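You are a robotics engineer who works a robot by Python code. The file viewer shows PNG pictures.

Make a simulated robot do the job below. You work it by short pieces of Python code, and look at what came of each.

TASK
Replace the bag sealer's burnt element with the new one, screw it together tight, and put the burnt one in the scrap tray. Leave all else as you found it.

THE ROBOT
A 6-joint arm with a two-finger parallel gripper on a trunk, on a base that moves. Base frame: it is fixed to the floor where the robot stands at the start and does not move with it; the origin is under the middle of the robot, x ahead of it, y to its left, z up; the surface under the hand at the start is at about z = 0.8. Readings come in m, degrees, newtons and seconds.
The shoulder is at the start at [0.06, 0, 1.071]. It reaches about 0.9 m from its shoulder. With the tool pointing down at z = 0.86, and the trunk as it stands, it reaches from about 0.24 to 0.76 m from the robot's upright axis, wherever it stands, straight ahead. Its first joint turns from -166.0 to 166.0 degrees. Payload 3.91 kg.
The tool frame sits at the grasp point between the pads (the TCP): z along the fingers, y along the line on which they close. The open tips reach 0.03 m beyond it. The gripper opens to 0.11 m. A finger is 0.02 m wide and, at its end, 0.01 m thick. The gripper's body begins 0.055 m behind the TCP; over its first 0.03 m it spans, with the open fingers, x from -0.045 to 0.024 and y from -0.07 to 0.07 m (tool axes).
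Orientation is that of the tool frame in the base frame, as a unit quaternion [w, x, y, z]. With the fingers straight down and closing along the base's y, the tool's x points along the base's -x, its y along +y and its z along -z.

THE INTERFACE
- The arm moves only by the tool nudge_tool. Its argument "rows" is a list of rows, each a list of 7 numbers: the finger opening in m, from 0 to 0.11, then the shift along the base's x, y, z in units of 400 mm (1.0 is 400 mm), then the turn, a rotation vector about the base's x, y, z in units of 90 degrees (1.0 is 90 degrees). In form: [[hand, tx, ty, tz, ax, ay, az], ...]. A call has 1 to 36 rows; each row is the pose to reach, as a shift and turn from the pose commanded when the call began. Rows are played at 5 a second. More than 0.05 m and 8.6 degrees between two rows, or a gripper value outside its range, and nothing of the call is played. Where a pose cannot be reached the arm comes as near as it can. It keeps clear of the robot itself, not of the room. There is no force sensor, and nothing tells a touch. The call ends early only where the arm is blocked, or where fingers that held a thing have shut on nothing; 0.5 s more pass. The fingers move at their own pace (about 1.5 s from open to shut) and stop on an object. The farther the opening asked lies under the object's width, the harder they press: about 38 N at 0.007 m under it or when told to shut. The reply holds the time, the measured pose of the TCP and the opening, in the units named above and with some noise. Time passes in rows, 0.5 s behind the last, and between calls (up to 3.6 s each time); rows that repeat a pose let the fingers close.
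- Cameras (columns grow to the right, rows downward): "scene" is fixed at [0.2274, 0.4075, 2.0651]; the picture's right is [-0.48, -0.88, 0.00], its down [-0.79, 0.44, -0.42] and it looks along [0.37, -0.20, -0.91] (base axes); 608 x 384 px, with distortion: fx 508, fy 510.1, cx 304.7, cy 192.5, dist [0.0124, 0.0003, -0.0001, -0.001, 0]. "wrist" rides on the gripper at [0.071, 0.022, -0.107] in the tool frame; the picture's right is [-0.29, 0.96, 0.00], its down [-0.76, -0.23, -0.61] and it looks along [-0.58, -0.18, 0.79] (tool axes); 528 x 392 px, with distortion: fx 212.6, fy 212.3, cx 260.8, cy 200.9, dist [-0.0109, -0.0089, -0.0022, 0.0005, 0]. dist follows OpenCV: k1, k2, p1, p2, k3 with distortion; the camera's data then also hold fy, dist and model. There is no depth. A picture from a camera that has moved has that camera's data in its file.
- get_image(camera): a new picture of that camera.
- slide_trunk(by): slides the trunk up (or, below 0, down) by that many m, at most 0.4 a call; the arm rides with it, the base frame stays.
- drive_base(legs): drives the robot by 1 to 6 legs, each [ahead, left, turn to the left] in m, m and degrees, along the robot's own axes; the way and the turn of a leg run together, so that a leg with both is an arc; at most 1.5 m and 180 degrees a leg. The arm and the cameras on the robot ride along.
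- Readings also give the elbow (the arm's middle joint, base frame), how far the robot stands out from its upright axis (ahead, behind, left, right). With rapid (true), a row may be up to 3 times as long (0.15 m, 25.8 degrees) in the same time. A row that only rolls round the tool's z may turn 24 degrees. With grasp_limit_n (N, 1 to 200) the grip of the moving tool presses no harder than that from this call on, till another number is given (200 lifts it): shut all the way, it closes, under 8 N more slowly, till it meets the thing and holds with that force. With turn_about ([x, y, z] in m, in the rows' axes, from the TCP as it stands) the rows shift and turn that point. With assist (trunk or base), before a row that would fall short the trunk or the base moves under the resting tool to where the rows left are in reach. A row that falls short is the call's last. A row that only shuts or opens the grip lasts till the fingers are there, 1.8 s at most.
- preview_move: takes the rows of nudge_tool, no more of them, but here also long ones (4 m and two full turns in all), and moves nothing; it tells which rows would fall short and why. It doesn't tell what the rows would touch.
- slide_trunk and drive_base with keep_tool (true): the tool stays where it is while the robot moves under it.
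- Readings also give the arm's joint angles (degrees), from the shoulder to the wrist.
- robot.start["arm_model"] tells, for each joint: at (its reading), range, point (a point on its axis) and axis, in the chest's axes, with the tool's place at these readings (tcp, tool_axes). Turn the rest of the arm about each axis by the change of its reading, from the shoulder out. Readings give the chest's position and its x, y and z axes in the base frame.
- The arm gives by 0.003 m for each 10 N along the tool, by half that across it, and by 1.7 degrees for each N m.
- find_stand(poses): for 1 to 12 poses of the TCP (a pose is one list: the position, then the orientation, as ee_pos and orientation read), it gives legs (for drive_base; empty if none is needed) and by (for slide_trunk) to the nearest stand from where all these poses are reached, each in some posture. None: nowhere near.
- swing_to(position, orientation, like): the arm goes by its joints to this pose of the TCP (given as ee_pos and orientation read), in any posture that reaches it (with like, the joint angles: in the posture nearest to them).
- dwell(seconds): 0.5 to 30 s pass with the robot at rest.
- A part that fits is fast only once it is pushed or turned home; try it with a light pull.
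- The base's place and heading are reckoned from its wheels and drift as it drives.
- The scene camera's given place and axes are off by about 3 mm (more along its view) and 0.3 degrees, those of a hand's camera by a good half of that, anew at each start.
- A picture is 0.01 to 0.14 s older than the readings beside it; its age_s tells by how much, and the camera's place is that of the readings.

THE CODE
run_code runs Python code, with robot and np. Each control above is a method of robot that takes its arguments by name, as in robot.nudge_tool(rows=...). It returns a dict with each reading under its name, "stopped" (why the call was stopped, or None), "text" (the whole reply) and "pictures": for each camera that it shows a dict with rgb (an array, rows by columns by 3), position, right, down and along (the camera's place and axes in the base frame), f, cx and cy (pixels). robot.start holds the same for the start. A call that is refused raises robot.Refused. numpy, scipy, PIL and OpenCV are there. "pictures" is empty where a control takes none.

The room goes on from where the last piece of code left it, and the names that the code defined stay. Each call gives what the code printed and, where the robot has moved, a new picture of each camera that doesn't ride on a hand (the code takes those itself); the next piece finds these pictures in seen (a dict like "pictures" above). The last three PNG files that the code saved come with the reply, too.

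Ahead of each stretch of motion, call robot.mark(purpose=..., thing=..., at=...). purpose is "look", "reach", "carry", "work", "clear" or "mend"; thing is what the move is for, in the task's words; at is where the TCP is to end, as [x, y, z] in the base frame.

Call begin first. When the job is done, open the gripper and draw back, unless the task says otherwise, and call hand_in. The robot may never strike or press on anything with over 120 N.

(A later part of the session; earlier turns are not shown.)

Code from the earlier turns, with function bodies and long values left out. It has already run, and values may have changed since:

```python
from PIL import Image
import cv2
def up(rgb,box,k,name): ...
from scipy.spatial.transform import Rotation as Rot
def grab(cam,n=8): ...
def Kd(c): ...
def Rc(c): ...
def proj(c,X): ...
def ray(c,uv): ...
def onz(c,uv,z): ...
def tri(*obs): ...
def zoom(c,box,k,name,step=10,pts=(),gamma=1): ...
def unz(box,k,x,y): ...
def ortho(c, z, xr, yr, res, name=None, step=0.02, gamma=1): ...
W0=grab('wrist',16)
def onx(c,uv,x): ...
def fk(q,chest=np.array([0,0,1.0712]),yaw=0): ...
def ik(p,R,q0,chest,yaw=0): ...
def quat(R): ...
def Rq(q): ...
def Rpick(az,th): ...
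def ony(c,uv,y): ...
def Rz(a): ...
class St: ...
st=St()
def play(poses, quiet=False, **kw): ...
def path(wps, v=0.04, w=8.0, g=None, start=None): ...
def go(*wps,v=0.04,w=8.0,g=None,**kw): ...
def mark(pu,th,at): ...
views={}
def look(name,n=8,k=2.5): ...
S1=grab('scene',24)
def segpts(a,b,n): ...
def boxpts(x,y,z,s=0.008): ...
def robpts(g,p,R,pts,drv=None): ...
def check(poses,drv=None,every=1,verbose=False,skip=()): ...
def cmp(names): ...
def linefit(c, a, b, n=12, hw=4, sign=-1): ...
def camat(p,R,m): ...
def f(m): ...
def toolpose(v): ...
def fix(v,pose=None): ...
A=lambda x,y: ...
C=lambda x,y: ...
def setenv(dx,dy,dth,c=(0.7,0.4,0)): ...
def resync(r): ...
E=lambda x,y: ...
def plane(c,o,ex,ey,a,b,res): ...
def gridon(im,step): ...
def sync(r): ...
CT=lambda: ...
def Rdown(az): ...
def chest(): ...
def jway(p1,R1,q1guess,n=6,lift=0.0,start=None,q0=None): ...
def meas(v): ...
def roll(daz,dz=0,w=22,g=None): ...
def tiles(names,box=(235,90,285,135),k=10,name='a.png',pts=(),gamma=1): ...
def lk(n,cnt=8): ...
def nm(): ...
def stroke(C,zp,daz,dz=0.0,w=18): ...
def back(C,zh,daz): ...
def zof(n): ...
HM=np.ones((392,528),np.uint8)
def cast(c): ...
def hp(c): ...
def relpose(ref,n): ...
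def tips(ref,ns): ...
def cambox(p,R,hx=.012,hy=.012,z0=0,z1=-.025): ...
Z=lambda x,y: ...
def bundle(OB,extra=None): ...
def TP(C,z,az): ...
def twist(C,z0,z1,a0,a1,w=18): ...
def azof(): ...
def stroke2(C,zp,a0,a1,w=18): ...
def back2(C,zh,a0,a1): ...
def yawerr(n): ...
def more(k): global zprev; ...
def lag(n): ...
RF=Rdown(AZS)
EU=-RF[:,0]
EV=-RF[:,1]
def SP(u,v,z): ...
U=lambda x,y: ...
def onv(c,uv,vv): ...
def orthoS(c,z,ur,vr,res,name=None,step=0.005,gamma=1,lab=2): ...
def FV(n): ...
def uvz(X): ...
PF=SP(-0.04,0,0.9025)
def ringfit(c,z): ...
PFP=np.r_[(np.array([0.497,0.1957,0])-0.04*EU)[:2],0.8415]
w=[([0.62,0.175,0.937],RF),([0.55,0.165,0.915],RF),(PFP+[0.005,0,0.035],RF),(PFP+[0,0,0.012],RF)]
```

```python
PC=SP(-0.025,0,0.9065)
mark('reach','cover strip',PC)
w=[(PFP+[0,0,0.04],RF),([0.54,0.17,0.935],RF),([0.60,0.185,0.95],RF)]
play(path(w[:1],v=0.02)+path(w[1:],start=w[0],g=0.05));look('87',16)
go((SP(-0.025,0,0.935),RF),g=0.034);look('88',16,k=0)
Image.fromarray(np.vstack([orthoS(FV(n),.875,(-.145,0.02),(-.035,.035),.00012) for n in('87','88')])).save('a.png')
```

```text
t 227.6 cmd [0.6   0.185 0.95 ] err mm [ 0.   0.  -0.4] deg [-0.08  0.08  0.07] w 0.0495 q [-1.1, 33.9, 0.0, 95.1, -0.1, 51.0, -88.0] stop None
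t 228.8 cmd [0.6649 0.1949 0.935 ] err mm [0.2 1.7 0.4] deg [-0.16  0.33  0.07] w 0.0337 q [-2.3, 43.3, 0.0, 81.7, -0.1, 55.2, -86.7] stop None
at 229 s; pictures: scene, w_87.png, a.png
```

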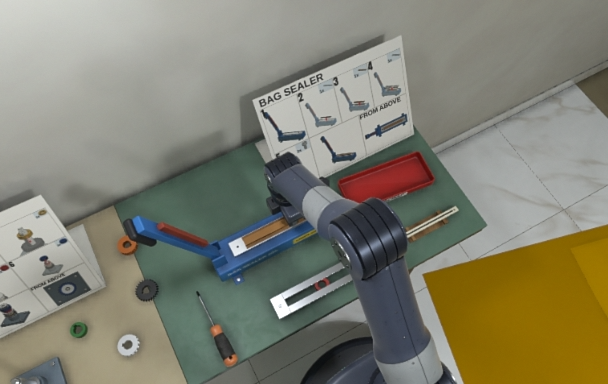

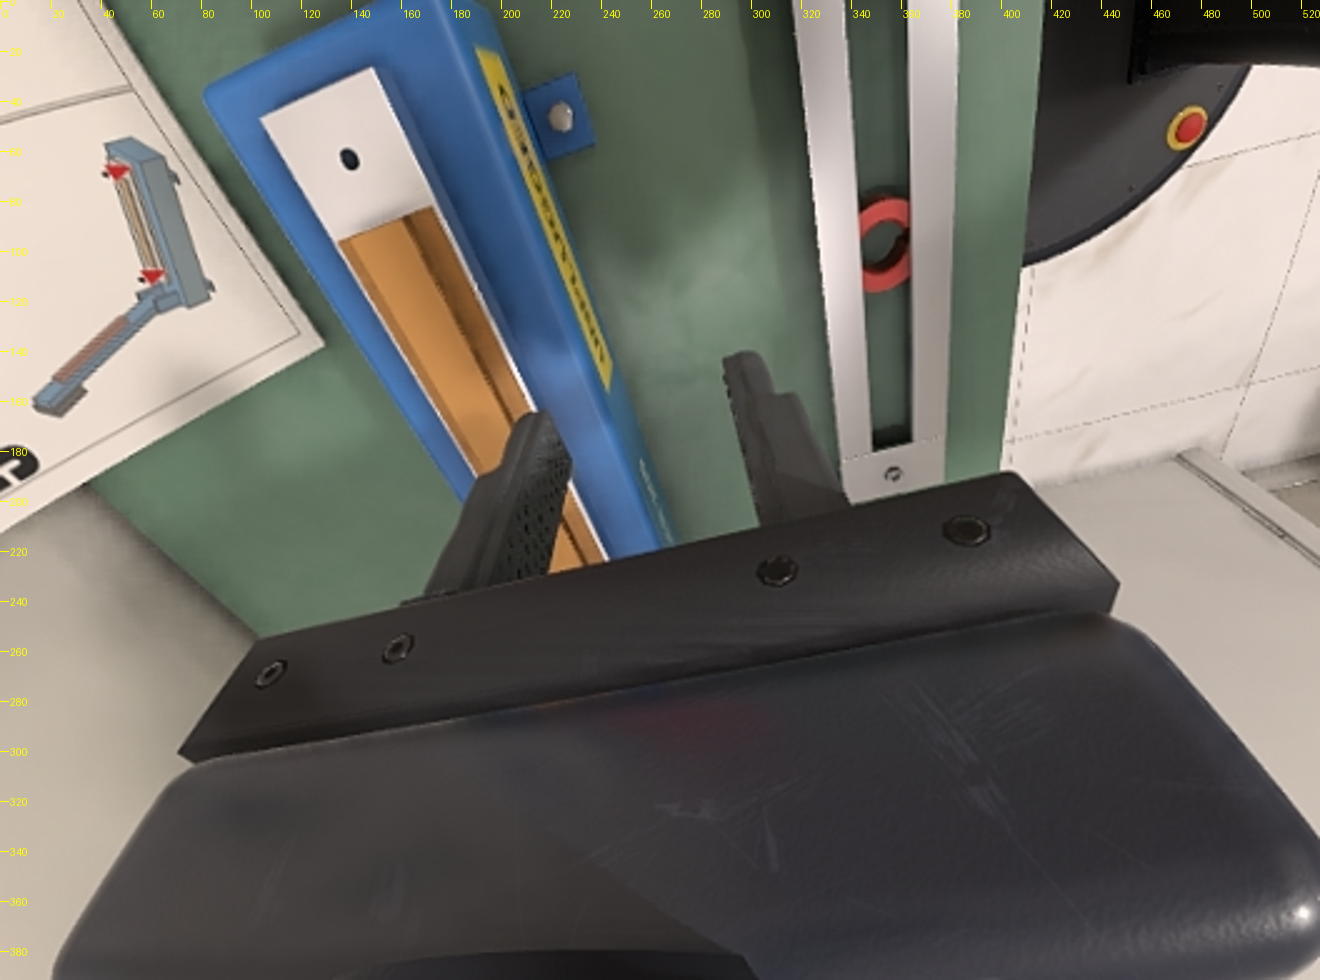

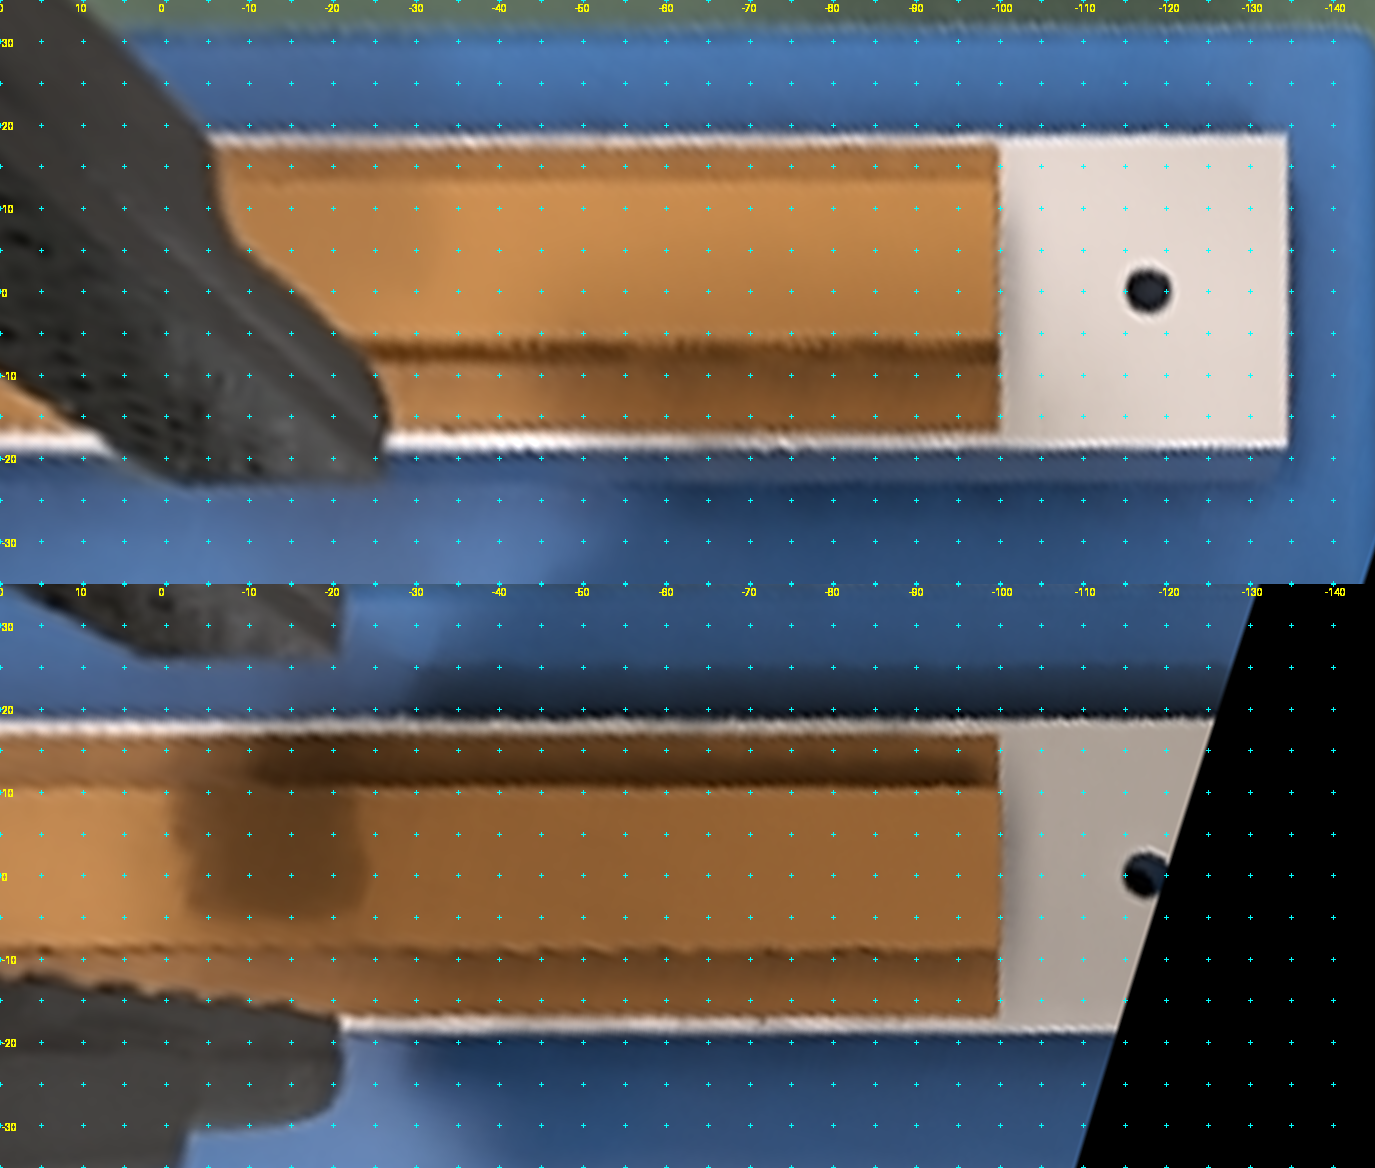

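```python
PC=SP(-0.025,0.0002,0.9075)
go((PC,RF),v=0.012);lk('89',16)
play([(0.0,st.p,st.R)]*2,grasp_limit_n=10);lk('90',16)
PCP=np.array([0.567,0.21,0.834])
mark('carry','cover strip',PCP)
go((PC+[0,0,0.018],RF),v=0.006);lk('91',16)
tiles(['89','90','91'],box=(150,0,320,230),k=3)
```

```text
t 230.1 cmd [0.6651 0.1949 0.9075] err mm [1.1 0.4 0.2] deg [-0.16  0.33  0.07] w 0.0337 q [-2.2, 46.2, 0.0, 82.3, -0.1, 51.6, -86.8] stop None
    89 z 0.9071 err [ 0.6  0.3 -0.4] [-0.13  0.22 -0.01] az 268.5
t 231.9 cmd [0.6651 0.1949 0.9075] err mm [-0.8  0.3 -0.2] deg [0.16 0.16 0.07] w 0.0183 q [-2.1, 46.2, 0.0, 82.2, 0.1, 51.7, -87.2] stop None
    90 z 0.9065 err [-0.4 -0.3 -1. ] [0.09 0.17 0.08] az 268.5
t 233.3 cmd [0.6651 0.1949 0.9255] err mm [-0.7  0.2 -0.8] deg [0.   0.16 0.07] w 0.0183 q [-2.2, 44.3, 0.0, 81.8, 0.1, 54.0, -87.0] stop None
    91 z 0.9247 err [ 0.3  0.4 -0.8] [-0.01  0.15  0.01] az 268.5
at 233 s; pictures: scene, a.png
```

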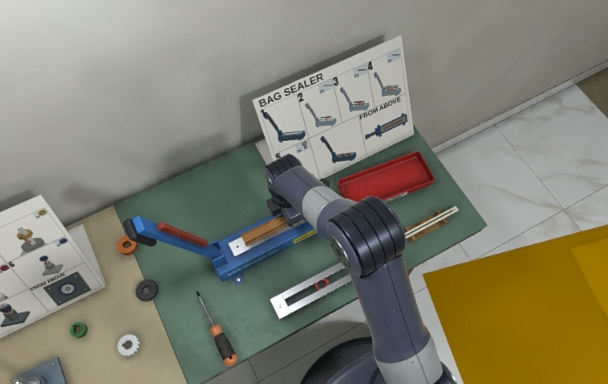

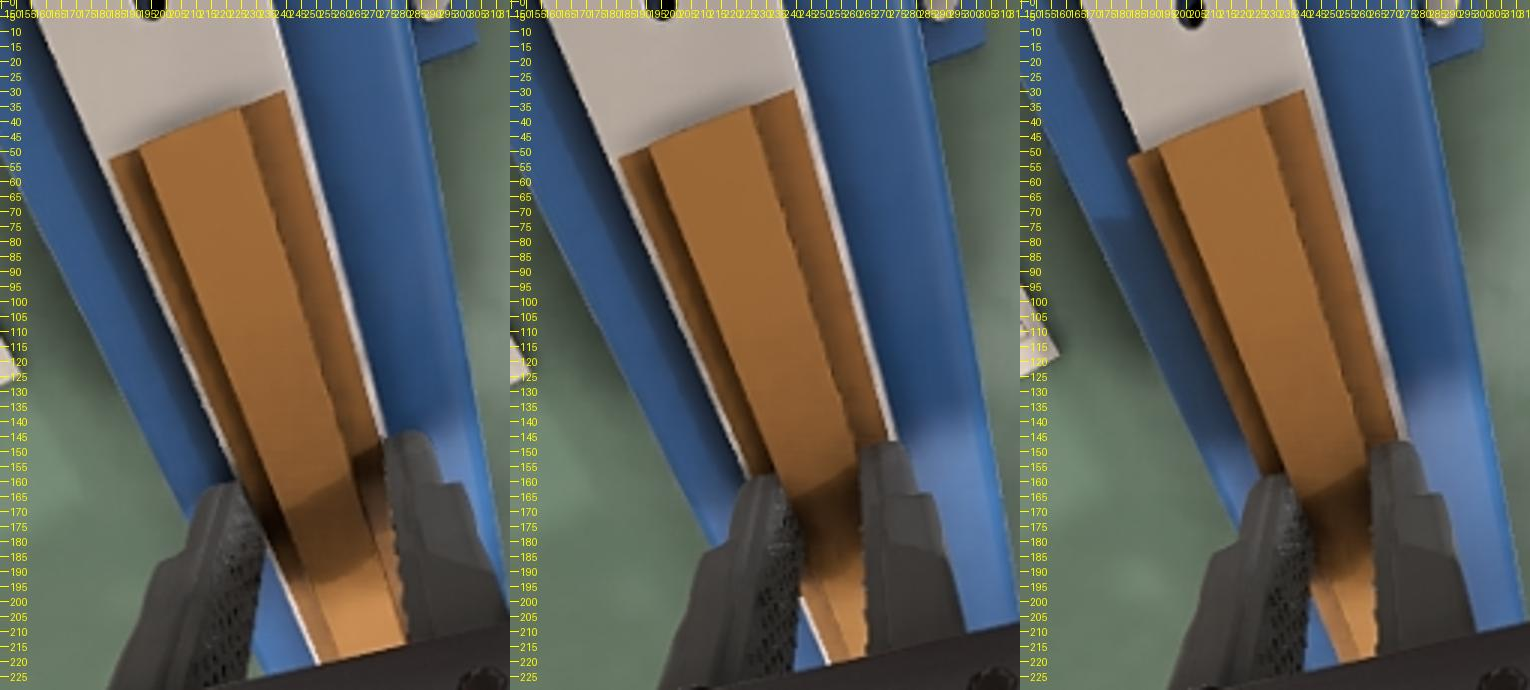

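```python
PCP=np.array([0.568,0.21,0.8332])
w=[([0.63,0.20,0.935],RF),([0.58,0.208,0.922],RF),(PCP+[0,0,0.05],RF),(PCP+[0,0,0.012],RF)]
play(path(w,v=0.028)+path([(PCP,RF)],v=0.004,start=w[-1]));lk('92',12)
play([(0.03,st.p,st.R)]);lk('93',12)
tiles(['91','92','93'],box=(150,0,320,230),k=3)
mark('reach','burnt element',SP(-0.025,0,0.906))
go((PCP+[0,0,0.06],RF),([0.575,0.208,0.925],RF),([0.61,0.20,0.94],RF));look('94',16,k=0)
go((SP(-0.025,0,0.93),RF));look('95',16)
Image.fromarray(np.vstack([orthoS(FV(n),.878,(-.145,0.02),(-.035,.035),.00012) for n in('94','95')])).save('b.png')
```

```text
t 236.4 cmd [0.568  0.21   0.8332] err mm [0.  0.1 0.4] deg [0.   0.16 0.07] w 0.0183 q [-4.8, 46.7, 0.0, 102.6, 0.2, 30.9, -84.5] stop None
    92 z 0.8332 err [-0.2  0.4 -0. ] [0.02 0.2  0.03] az 268.5
t 237.0 cmd [0.568  0.21   0.8332] err mm [-0.5  0.3 -1.4] deg [0.   0.32 0.07] w 0.0303 q [-4.7, 46.8, 0.0, 102.5, 0.1, 30.9, -84.5] stop None
    93 z 0.8323 err [-0.1 -0.1 -0.9] [0.   0.28 0.02] az 268.5
t 238.7 cmd [0.61 0.2  0.94] err mm [-0.2 -0.5  0.1] deg [0.   0.32 0.07] w 0.0303 q [-3.0, 36.4, 0.0, 93.0, 0.1, 50.9, -86.2] stop None
t 239.5 cmd [0.6649 0.1949 0.93  ] err mm [-0.   0.1  0.3] deg [ 0.09  0.4  -0.09] w 0.0303 q [-2.1, 43.9, 0.0, 81.5, 0.1, 54.8, -87.1] stop None
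at 239 s; pictures: scene, a.png, w_95.png, b.png
```

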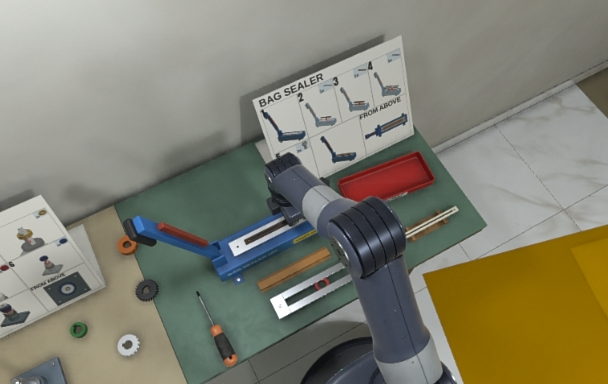

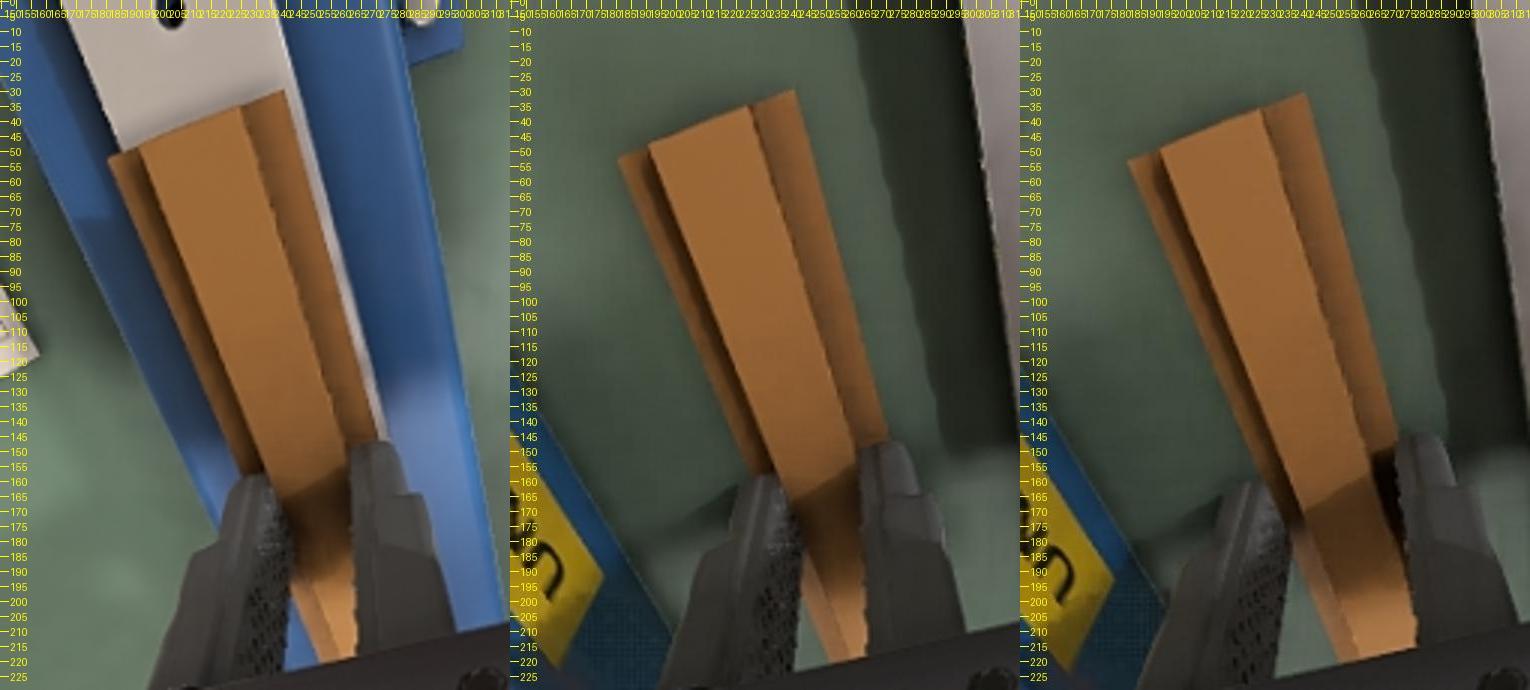

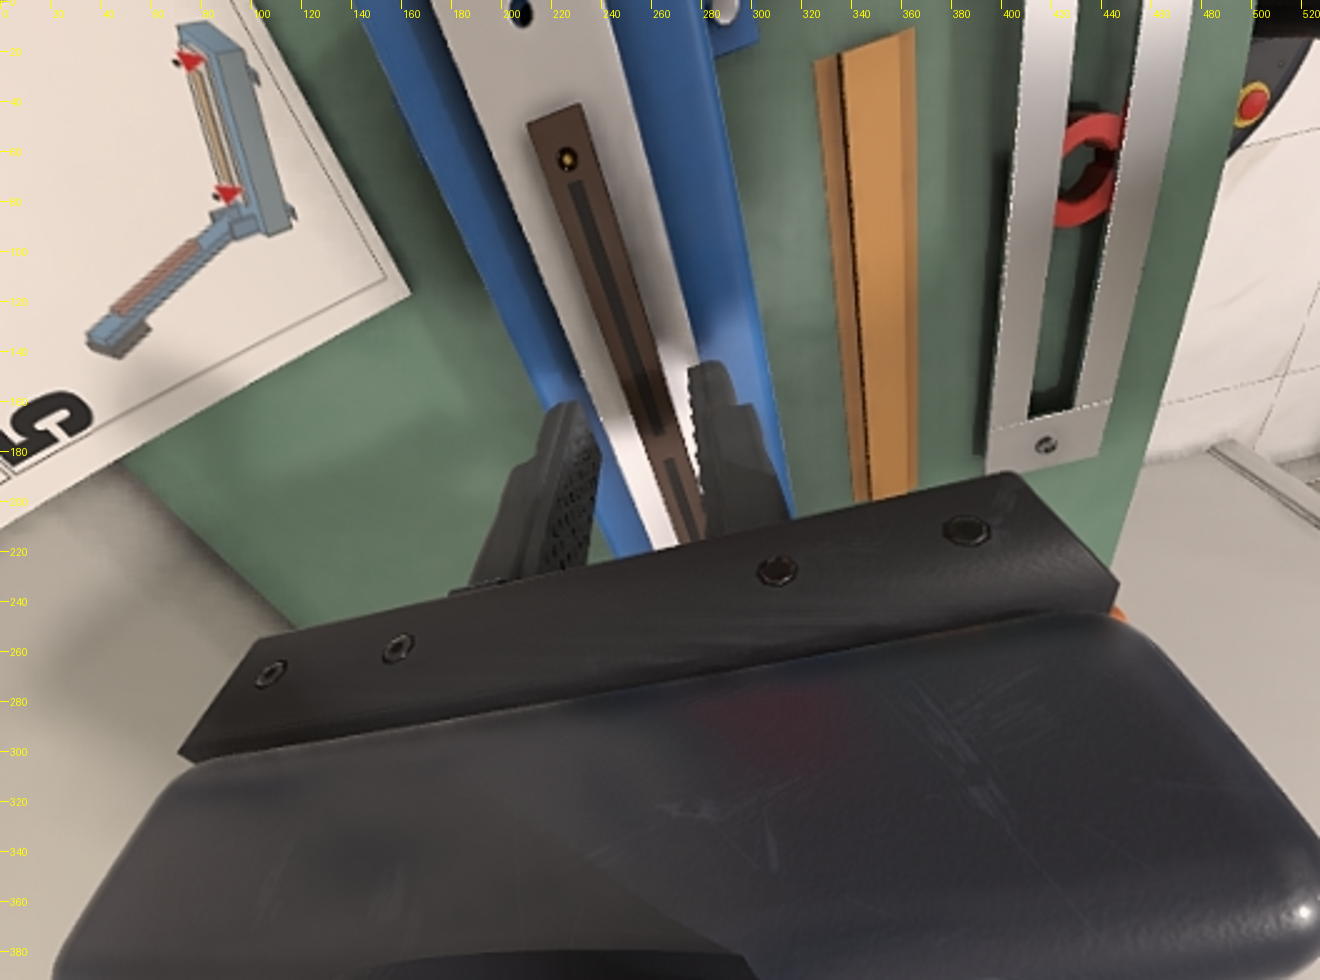

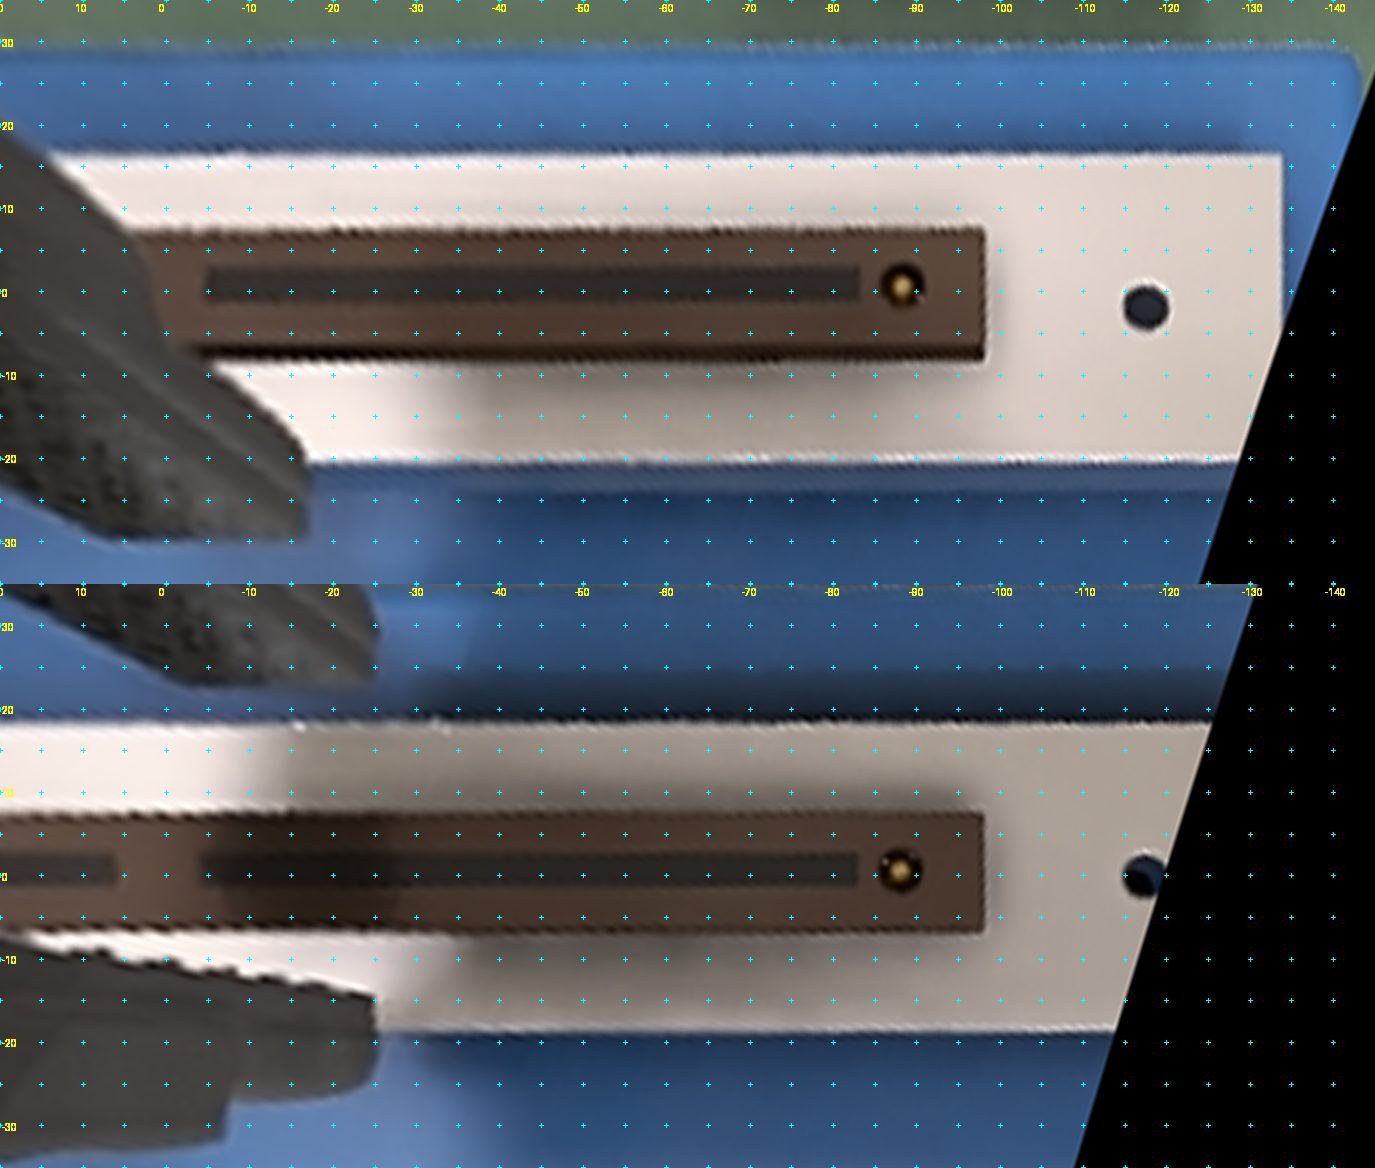

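```python
PE=SP(-0.02,0.0002,0.9062)
go((PE,RF),v=0.01);lk('96',16)
play([(0.0,st.p,st.R)]*2,grasp_limit_n=20);lk('97',16)
mark('carry','burnt element',[0.655,-0.12,0.84])
go((PE+[0,0,0.012],RF),v=0.004);lk('98',16)
tiles(['96','97','98'],box=(150,0,320,230),k=3)
```

```text
t 240.7 cmd [0.6653 0.1999 0.9062] err mm [ 0.5  1.3 -1.4] deg [-0.08  0.41 -0.09] w 0.0303 q [-2.8, 46.4, 0.0, 82.1, 0.1, 51.7, -86.4] stop None
    96 z 0.9048 err [ 0.6  1.  -1.4] [-0.03  0.3  -0.04] az 268.5
t 242.4 cmd [0.6653 0.1999 0.9062] err mm [ 0.4  1.  -1. ] deg [-0.08  0.08  0.07] w 0.013 q [-2.8, 46.3, 0.0, 82.3, -0.1, 51.4, -86.3] stop None
    97 z 0.9052 err [ 0.7  0.4 -1. ] [-0.12  0.06  0.  ] az 268.5
t 244.0 cmd [0.6653 0.1999 0.9182] err mm [-0.7  0.9  0.2] deg [-0.16  0.16  0.07] w 0.013 q [-2.9, 45.0, 0.0, 82.1, -0.1, 52.9, -86.2] stop None
    98 z 0.9179 err [-0.6  1.1 -0.3] [-0.1   0.08  0.02] az 268.5
at 244 s; pictures: scene, a.png
```

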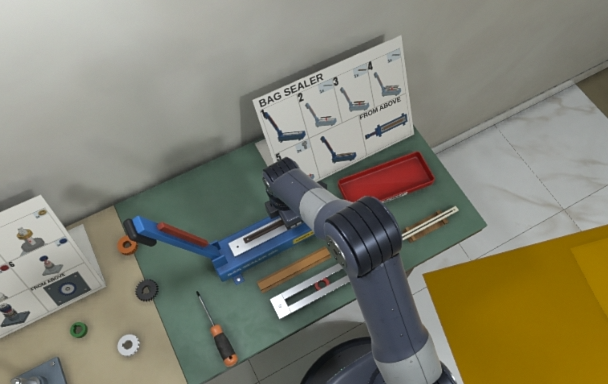

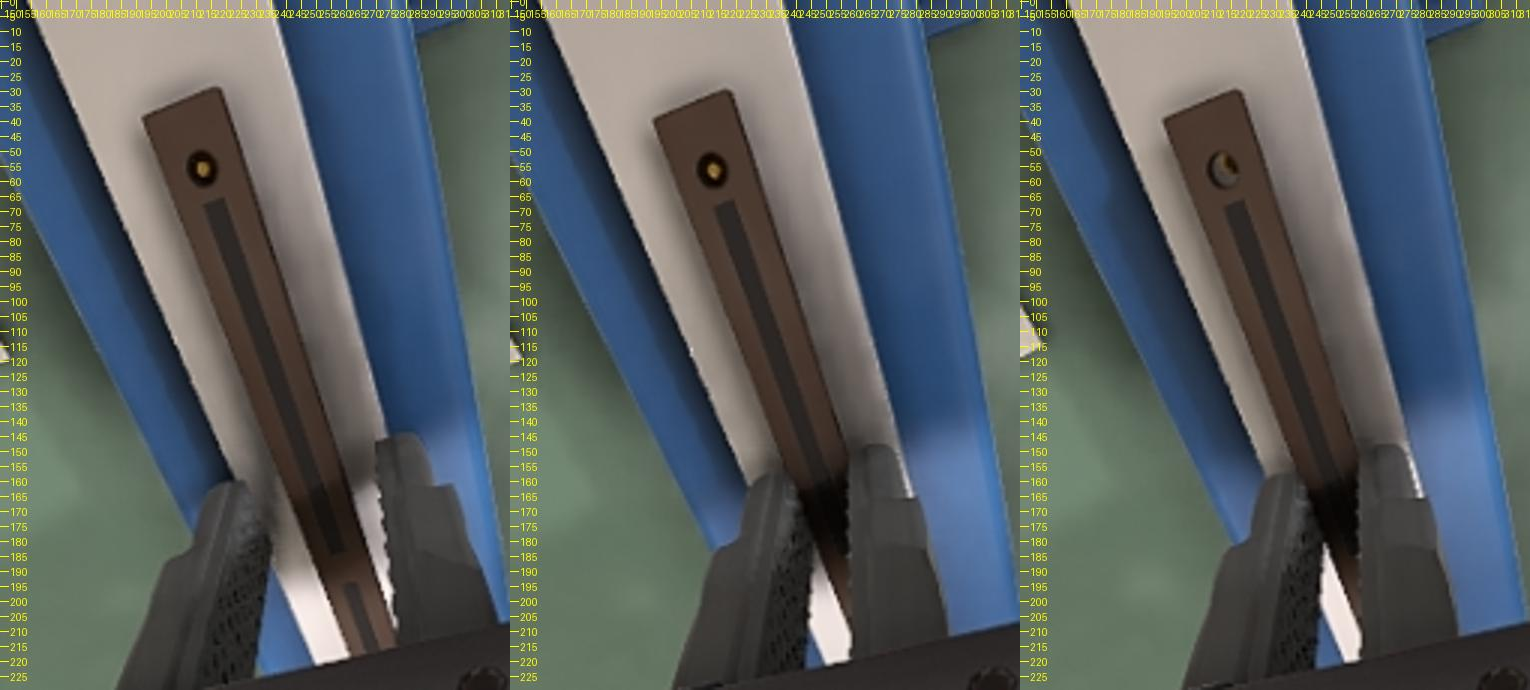

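```python
V22=FV('22');V20=FV('20');V21=FV('21')
T=[tri((V22,Z(822,205)),(V20,Z(494,298))),tri((V22,Z(734,352)),(V20,Z(548,124))),tri((V22,Z(1116,388)),(V20,Z(36,98)))]
for t in T:print(t)
TC=(T[1][0]+T[2][0])/2;d=T[2][0]-T[0][0];print(TC,np.degrees(np.arctan2(d[1],d[0])),np.linalg.norm(d))
print(onz(V21,Z(362,374),.83),onz(V21,Z(363,359),.83),onz(V21,Z(358,559),.83))
print(tri((S1,unz((350,140),9,438,891)),(fix(W0),unz((110,100),7,784,171)),(fix(views['1']),Z(519,107))))
print(tri((fix(W0),unz((110,100),7,784,171)),(fix(views['1']),Z(519,107))))
```

```text
(array([0.7181, 0.016 , 0.827 ]), [array([-0.03, -0.  ]), array([-0.03,  0.  ])])
(array([0.6218, 0.0279, 0.8199]), [array([-0.61, -0.05]), array([-0.78, -0.02])])
(array([ 0.6849, -0.2271,  0.8331]), [array([0.74, 0.23]), array([ 1.02, -0.05])])
[ 0.6534 -0.0996  0.8265] -97.77215500048439 0.24535492335033396
[ 0.5038 -0.0296  0.83  ] [ 0.5044 -0.0184  0.83  ] [ 0.4995 -0.2095  0.83  ]
(array([ 0.5109, -0.0302,  0.8031]), [array([ 0.27, -1.2 ]), array([ 1.29, -1.28]), array([ 0.43, -0.84])])
(array([ 0.5084, -0.0287,  0.82  ]), [array([0.1 , 0.16]), array([ 0.16, -0.14])])
at 244 s; pictures: none, as the robot has not moved
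```

```python
PT=np.array([0.6515,-0.12,0.8358]);RTr=Rdown(-97.3)
mark('carry','burnt element',PT)
w=[([0.664,0.17,0.94],RF),([0.655,-0.07,0.94],RTr),([0.6515,-0.118,0.915],RTr),(PT+[0,0,0.045],RTr)]
go(*w);look('99',8,k=0);ortho(FV('99'),.828,(.44,.74),(-.27,-0.03),.0003,'a.png')
```

```text
t 247.0 cmd [ 0.6515 -0.12    0.8808] err mm [ 0.4  1.2 -0.5] deg [ 0.02  0.32 -0.08] w 0.013 q [31.8, 57.9, 0.0, 64.2, -0.3, 58.1, -114.8] stop None
at 247 s; pictures: scene, a.png
```

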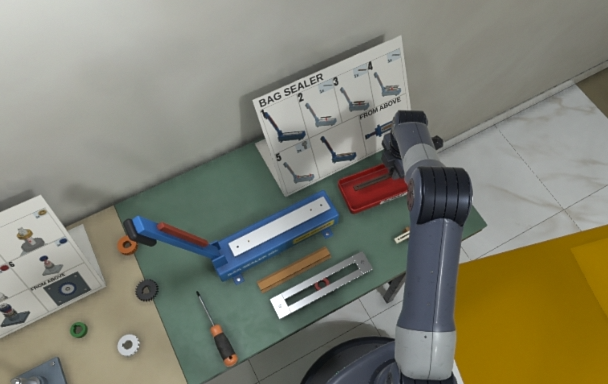

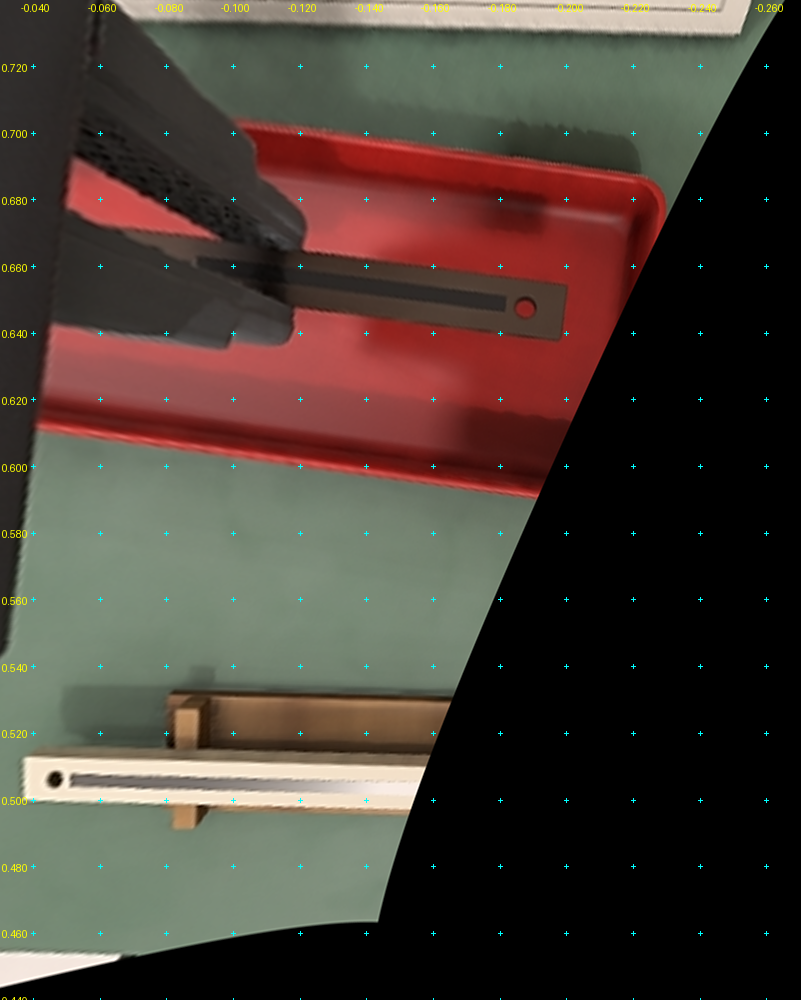

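```python
w=[(PT+[0,0,0.01],RTr)];play(path(w,v=0.02)+path([(PT,RTr)],v=0.004,start=w[-1]));lk('100')
play([(0.03,st.p,st.R)]);lk('101')
mark('reach','new element',[0.497,-0.146,0.846])
RN=Rdown(-91.8)
go((PT+[0,0,0.045],RTr),([0.62,-0.125,0.89],RTr),([0.53,-0.142,0.89],RN),([0.497,-0.146,0.875],RN),v=0.035);lk('102',16)
tiles(['100','101'],box=(150,0,320,230),k=3);zoom(views['102'],(0,0,528,260),2.5,'b.png',20)
Image.fromarray(np.vstack([ortho(FV(n),.82,(.47,.53),(-.24,-0.02),.00016,step=.01) for n in('99','101','102')])).save('c.png')
```

```text
t 249.5 cmd [ 0.6515 -0.12    0.8358] err mm [-0.2 -0.4 -0.5] deg [-0.14  0.33 -0.08] w 0.013 q [31.8, 62.5, 0.0, 64.2, -0.3, 53.4, -114.9] stop None
    100 z 0.8353 err [ 0.3 -0.5 -0.5] [-0.16  0.32 -0.08] az 262.7
t 250.3 cmd [ 0.6515 -0.12    0.8358] err mm [-1.7 -0.4 -0.1] deg [ 0.25  0.07 -0.08] w 0.0301 q [32.0, 62.6, 0.0, 64.2, 0.3, 53.4, -115.4] stop None
    101 z 0.8347 err [-0.8 -0.5 -1.1] [ 0.27  0.09 -0.08] az 262.7
t 253.0 cmd [ 0.497 -0.146  0.875] err mm [-1.8  0.6 -1.1] deg [ 0.    0.16 -0.14] w 0.0301 q [45.1, 46.8, 0.0, 89.5, -0.2, 43.7, -133.7] stop None
    102 z 0.8735 err [-0.8  0.6 -1.5] [-0.07  0.11 -0.12] az 268.2
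at 253 s; pictures: scene, a.png, b.png, c.png
```

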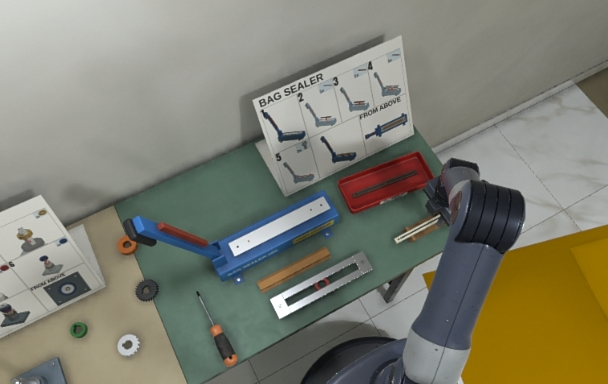

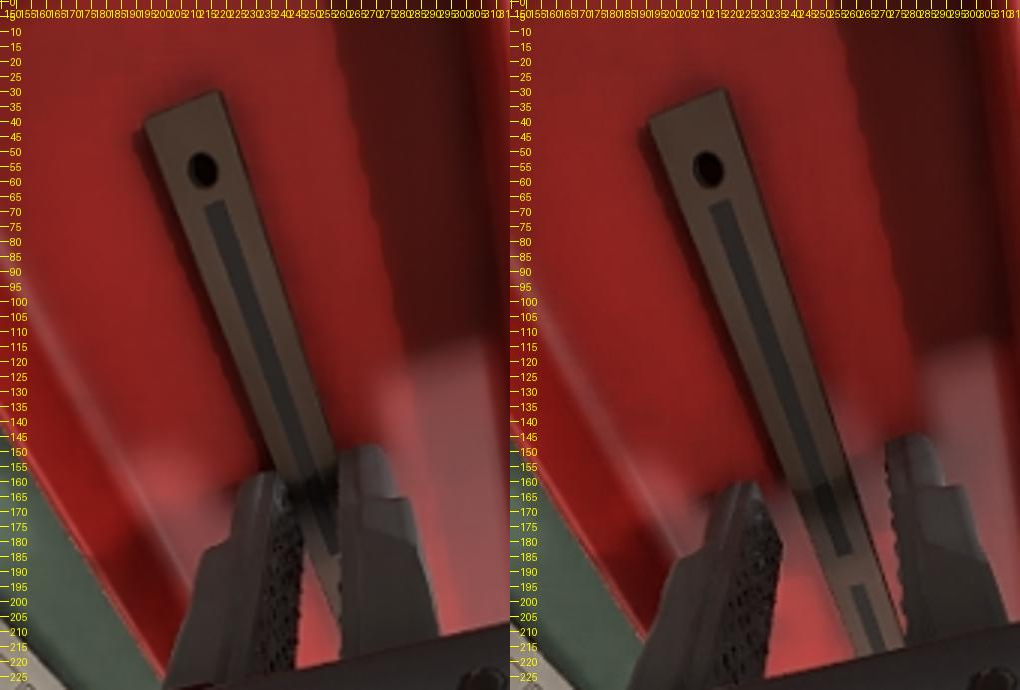

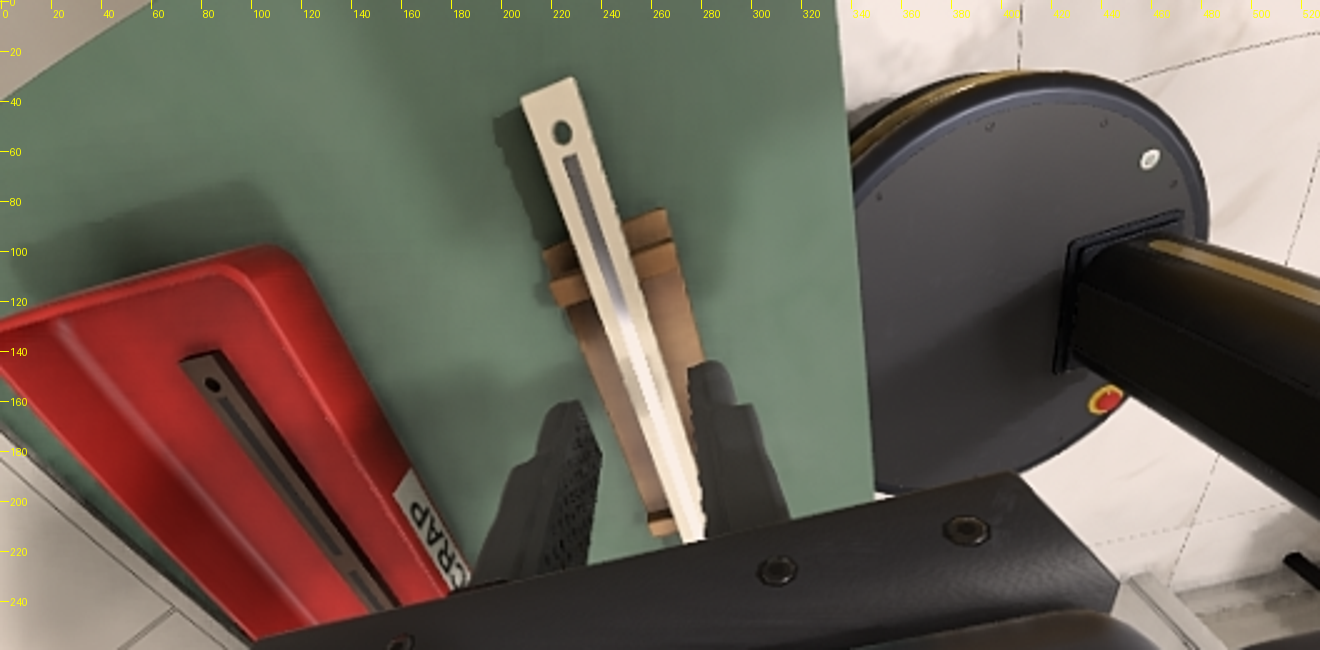

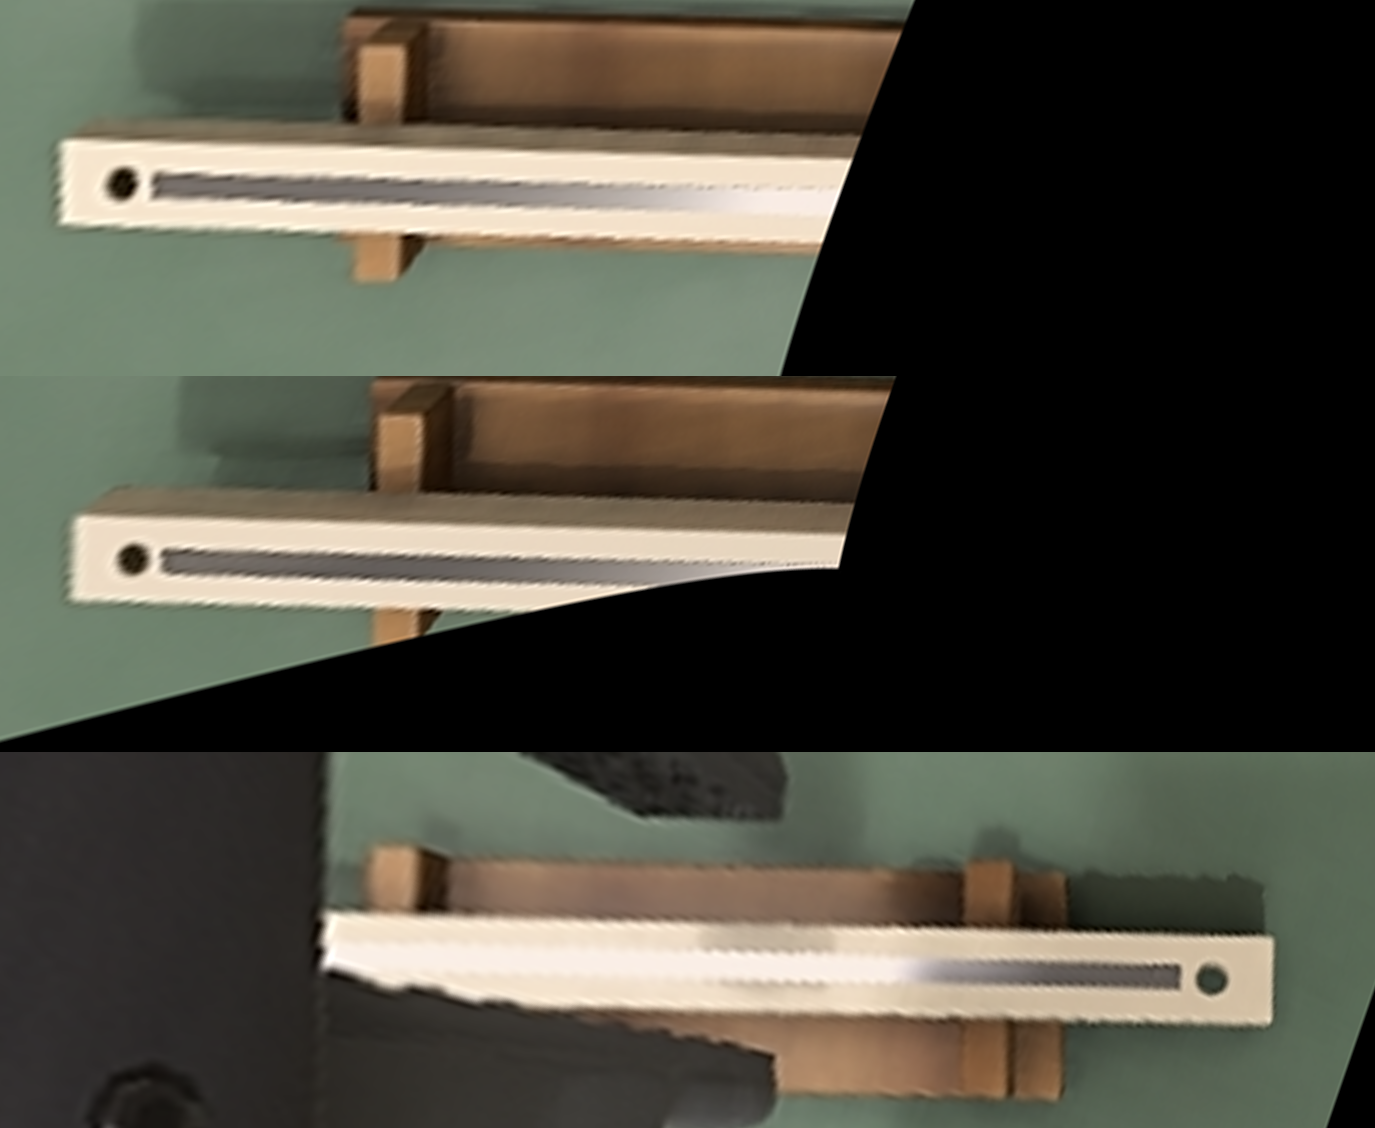

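```python
RN=Rdown(-91.5);PN=np.array([0.4963,-0.146,0.8453])
go((PN,RN),v=0.01);lk('103',16)
def TV(n): o=dict(views[n]);o.update(CT());return o
def toolortho(n,z,res=.0001,a=.055,b=.015,x0=.04): return gridon(plane(TV(n),[x0,0,z],[1,0,0],[0,-1,0],a,b,res),.005/res)
def edges(n,z,xs,y0,hw=.002):
    c=TV(n);o=[]
    for x in xs:
        r=[]
        for yc in(-y0,y0):
            ys=np.arange(yc-hw,yc+hw,.00005);X=np.array([[x+dx,y,z] for y in ys for dx in np.linspace(-.004,.004,21)]);uv=proj(c,X).astype(np.float32)
            v=cv2.remap(c['flt'],uv[:,0].reshape(len(ys),-1),uv[:,1].reshape(len(ys),-1),cv2.INTER_CUBIC).mean(1)
            from scipy.ndimage import gaussian_filter1d
            g=np.linalg.norm(gaussian_filter1d(v,4,axis=0,order=1),axis=1);r.append(ys[np.argmax(g)])
        o.append(r)
    o=np.array(o)*1e3;return o.mean(1).round(2),(o[:,1]-o[:,0]).round(2)
for n in('96','97','98','103'):print(n,edges(n,.0262,[.025,.04,.055,.072],.007))
Image.fromarray(np.vstack([toolortho(n,.0262) for n in('97','103')])).save('a.png')
```

```text
t 254.3 cmd [ 0.4963 -0.146   0.8453] err mm [-1.1  0.5 -1. ] deg [0.   0.16 0.2 ] w 0.0301 q [45.1, 50.5, 0.0, 89.4, -0.2, 40.1, -134.2] stop None
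    103 z 0.8438 err [-0.2  0.2 -1.5] [-0.04  0.15  0.1 ] az 268.5
96 (array([0.25, 0.35, 0.3 , 0.27]), array([14.8 , 14.7 , 14.6 , 14.65]))
97 (array([0.12, 0.25, 0.2 , 0.17]), array([14.75, 14.7 , 14.6 , 14.55]))
98 (array([0.12, 0.22, 0.2 , 0.17]), array([14.65, 14.65, 14.6 , 14.55]))
103 (array([0.3 , 0.32, 0.35, 0.37]), array([14.5 , 14.45, 14.4 , 14.45]))
at 254 s; pictures: scene, a.png
```

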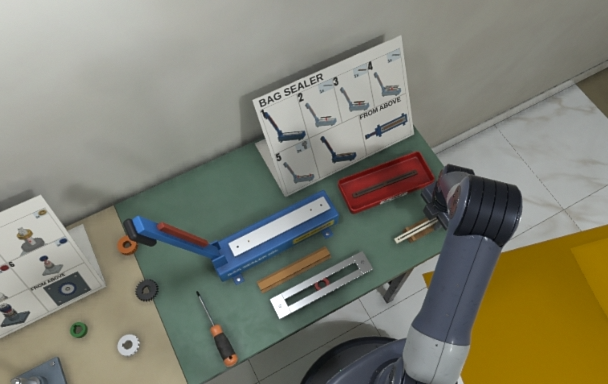

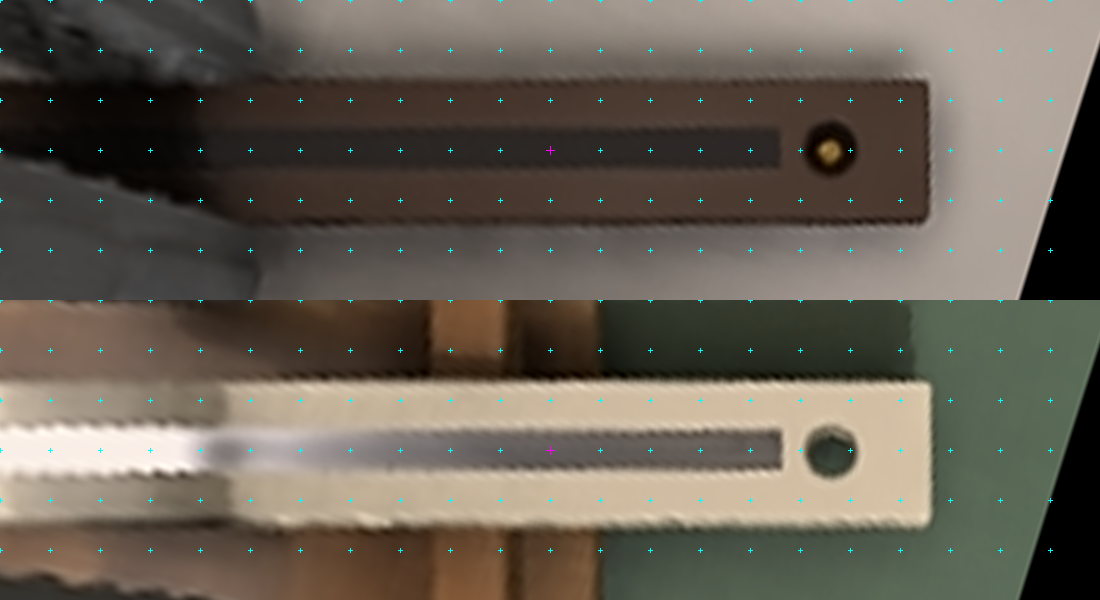

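```python
play([(0.0,st.p,st.R)]*2,grasp_limit_n=20)
assert 0.011<st.last['gripper_width']<0.016
mark('carry','new element',PE)
go((PN+[0,0,0.03],RN),([0.52,-0.125,0.915],RF),([0.60,0.0,0.945],RF),([0.655,0.15,0.94],RF),(PE+[0,-0.004,0.022],RF),(PE+[0,0,0.010],RF));lk('104',16)
print(edges('104',.0262,[.025,.04,.055,.072],.007))
HM0=HM.copy();HM=HM0.copy();cv2.fillPoly(HM,[np.array([(185,35),(225,20),(275,160),(232,165)])],0);HM[:,305:]=0
def rel(ref,n):
    p,R=relpose(ref,n);p0,R0=meas(views[ref]);f=np.array([0,0,.03])
    d=(p+R@f)-(p0+R0@f);r=Rot.from_matrix(R@R0.T).as_rotvec(degrees=True)
    print(n,'vs',ref,'du,dv,dz',np.round([d@EU*1e3,d@EV*1e3,d[2]*1e3],2),'rot',r.round(2));return d,r
rel('97','98');rel('97','96');rel('97','104')
tiles(['98','104'],box=(150,0,320,230),k=4)
```

```text
t 256.0 cmd [ 0.4963 -0.146   0.8453] err mm [-0.6  1.9 -0.5] deg [-0.16  0.    0.12] w 0.0127 q [45.2, 50.4, 0.0, 89.5, -0.1, 40.0, -134.4] stop None
t 259.6 cmd [0.6653 0.1999 0.9162] err mm [-0.2  1.4 -0.6] deg [-0.08  0.08  0.15] w 0.0127 q [-2.8, 45.3, 0.0, 82.0, -0.1, 52.7, -86.3] stop None
    104 z 0.915 err [ 0.2  0.4 -1.2] [-0.11  0.1   0.11] az 268.5
(array([0.27, 0.3 , 0.27, 0.1 ]), array([14.55, 14.4 , 14.35, 14.  ]))
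98 vs 97 du,dv,dz [ 0.59 -0.67 11.84] rot [ 0.1  -0.06  0.09]
96 vs 97 du,dv,dz [ 0.31  0.   -0.43] rot [ 0.13  0.21 -0.01]
104 vs 97 du,dv,dz [ 0.16 -0.23  9.35] rot [-0.01  0.    0.12]
at 260 s; pictures: scene, a.png
```

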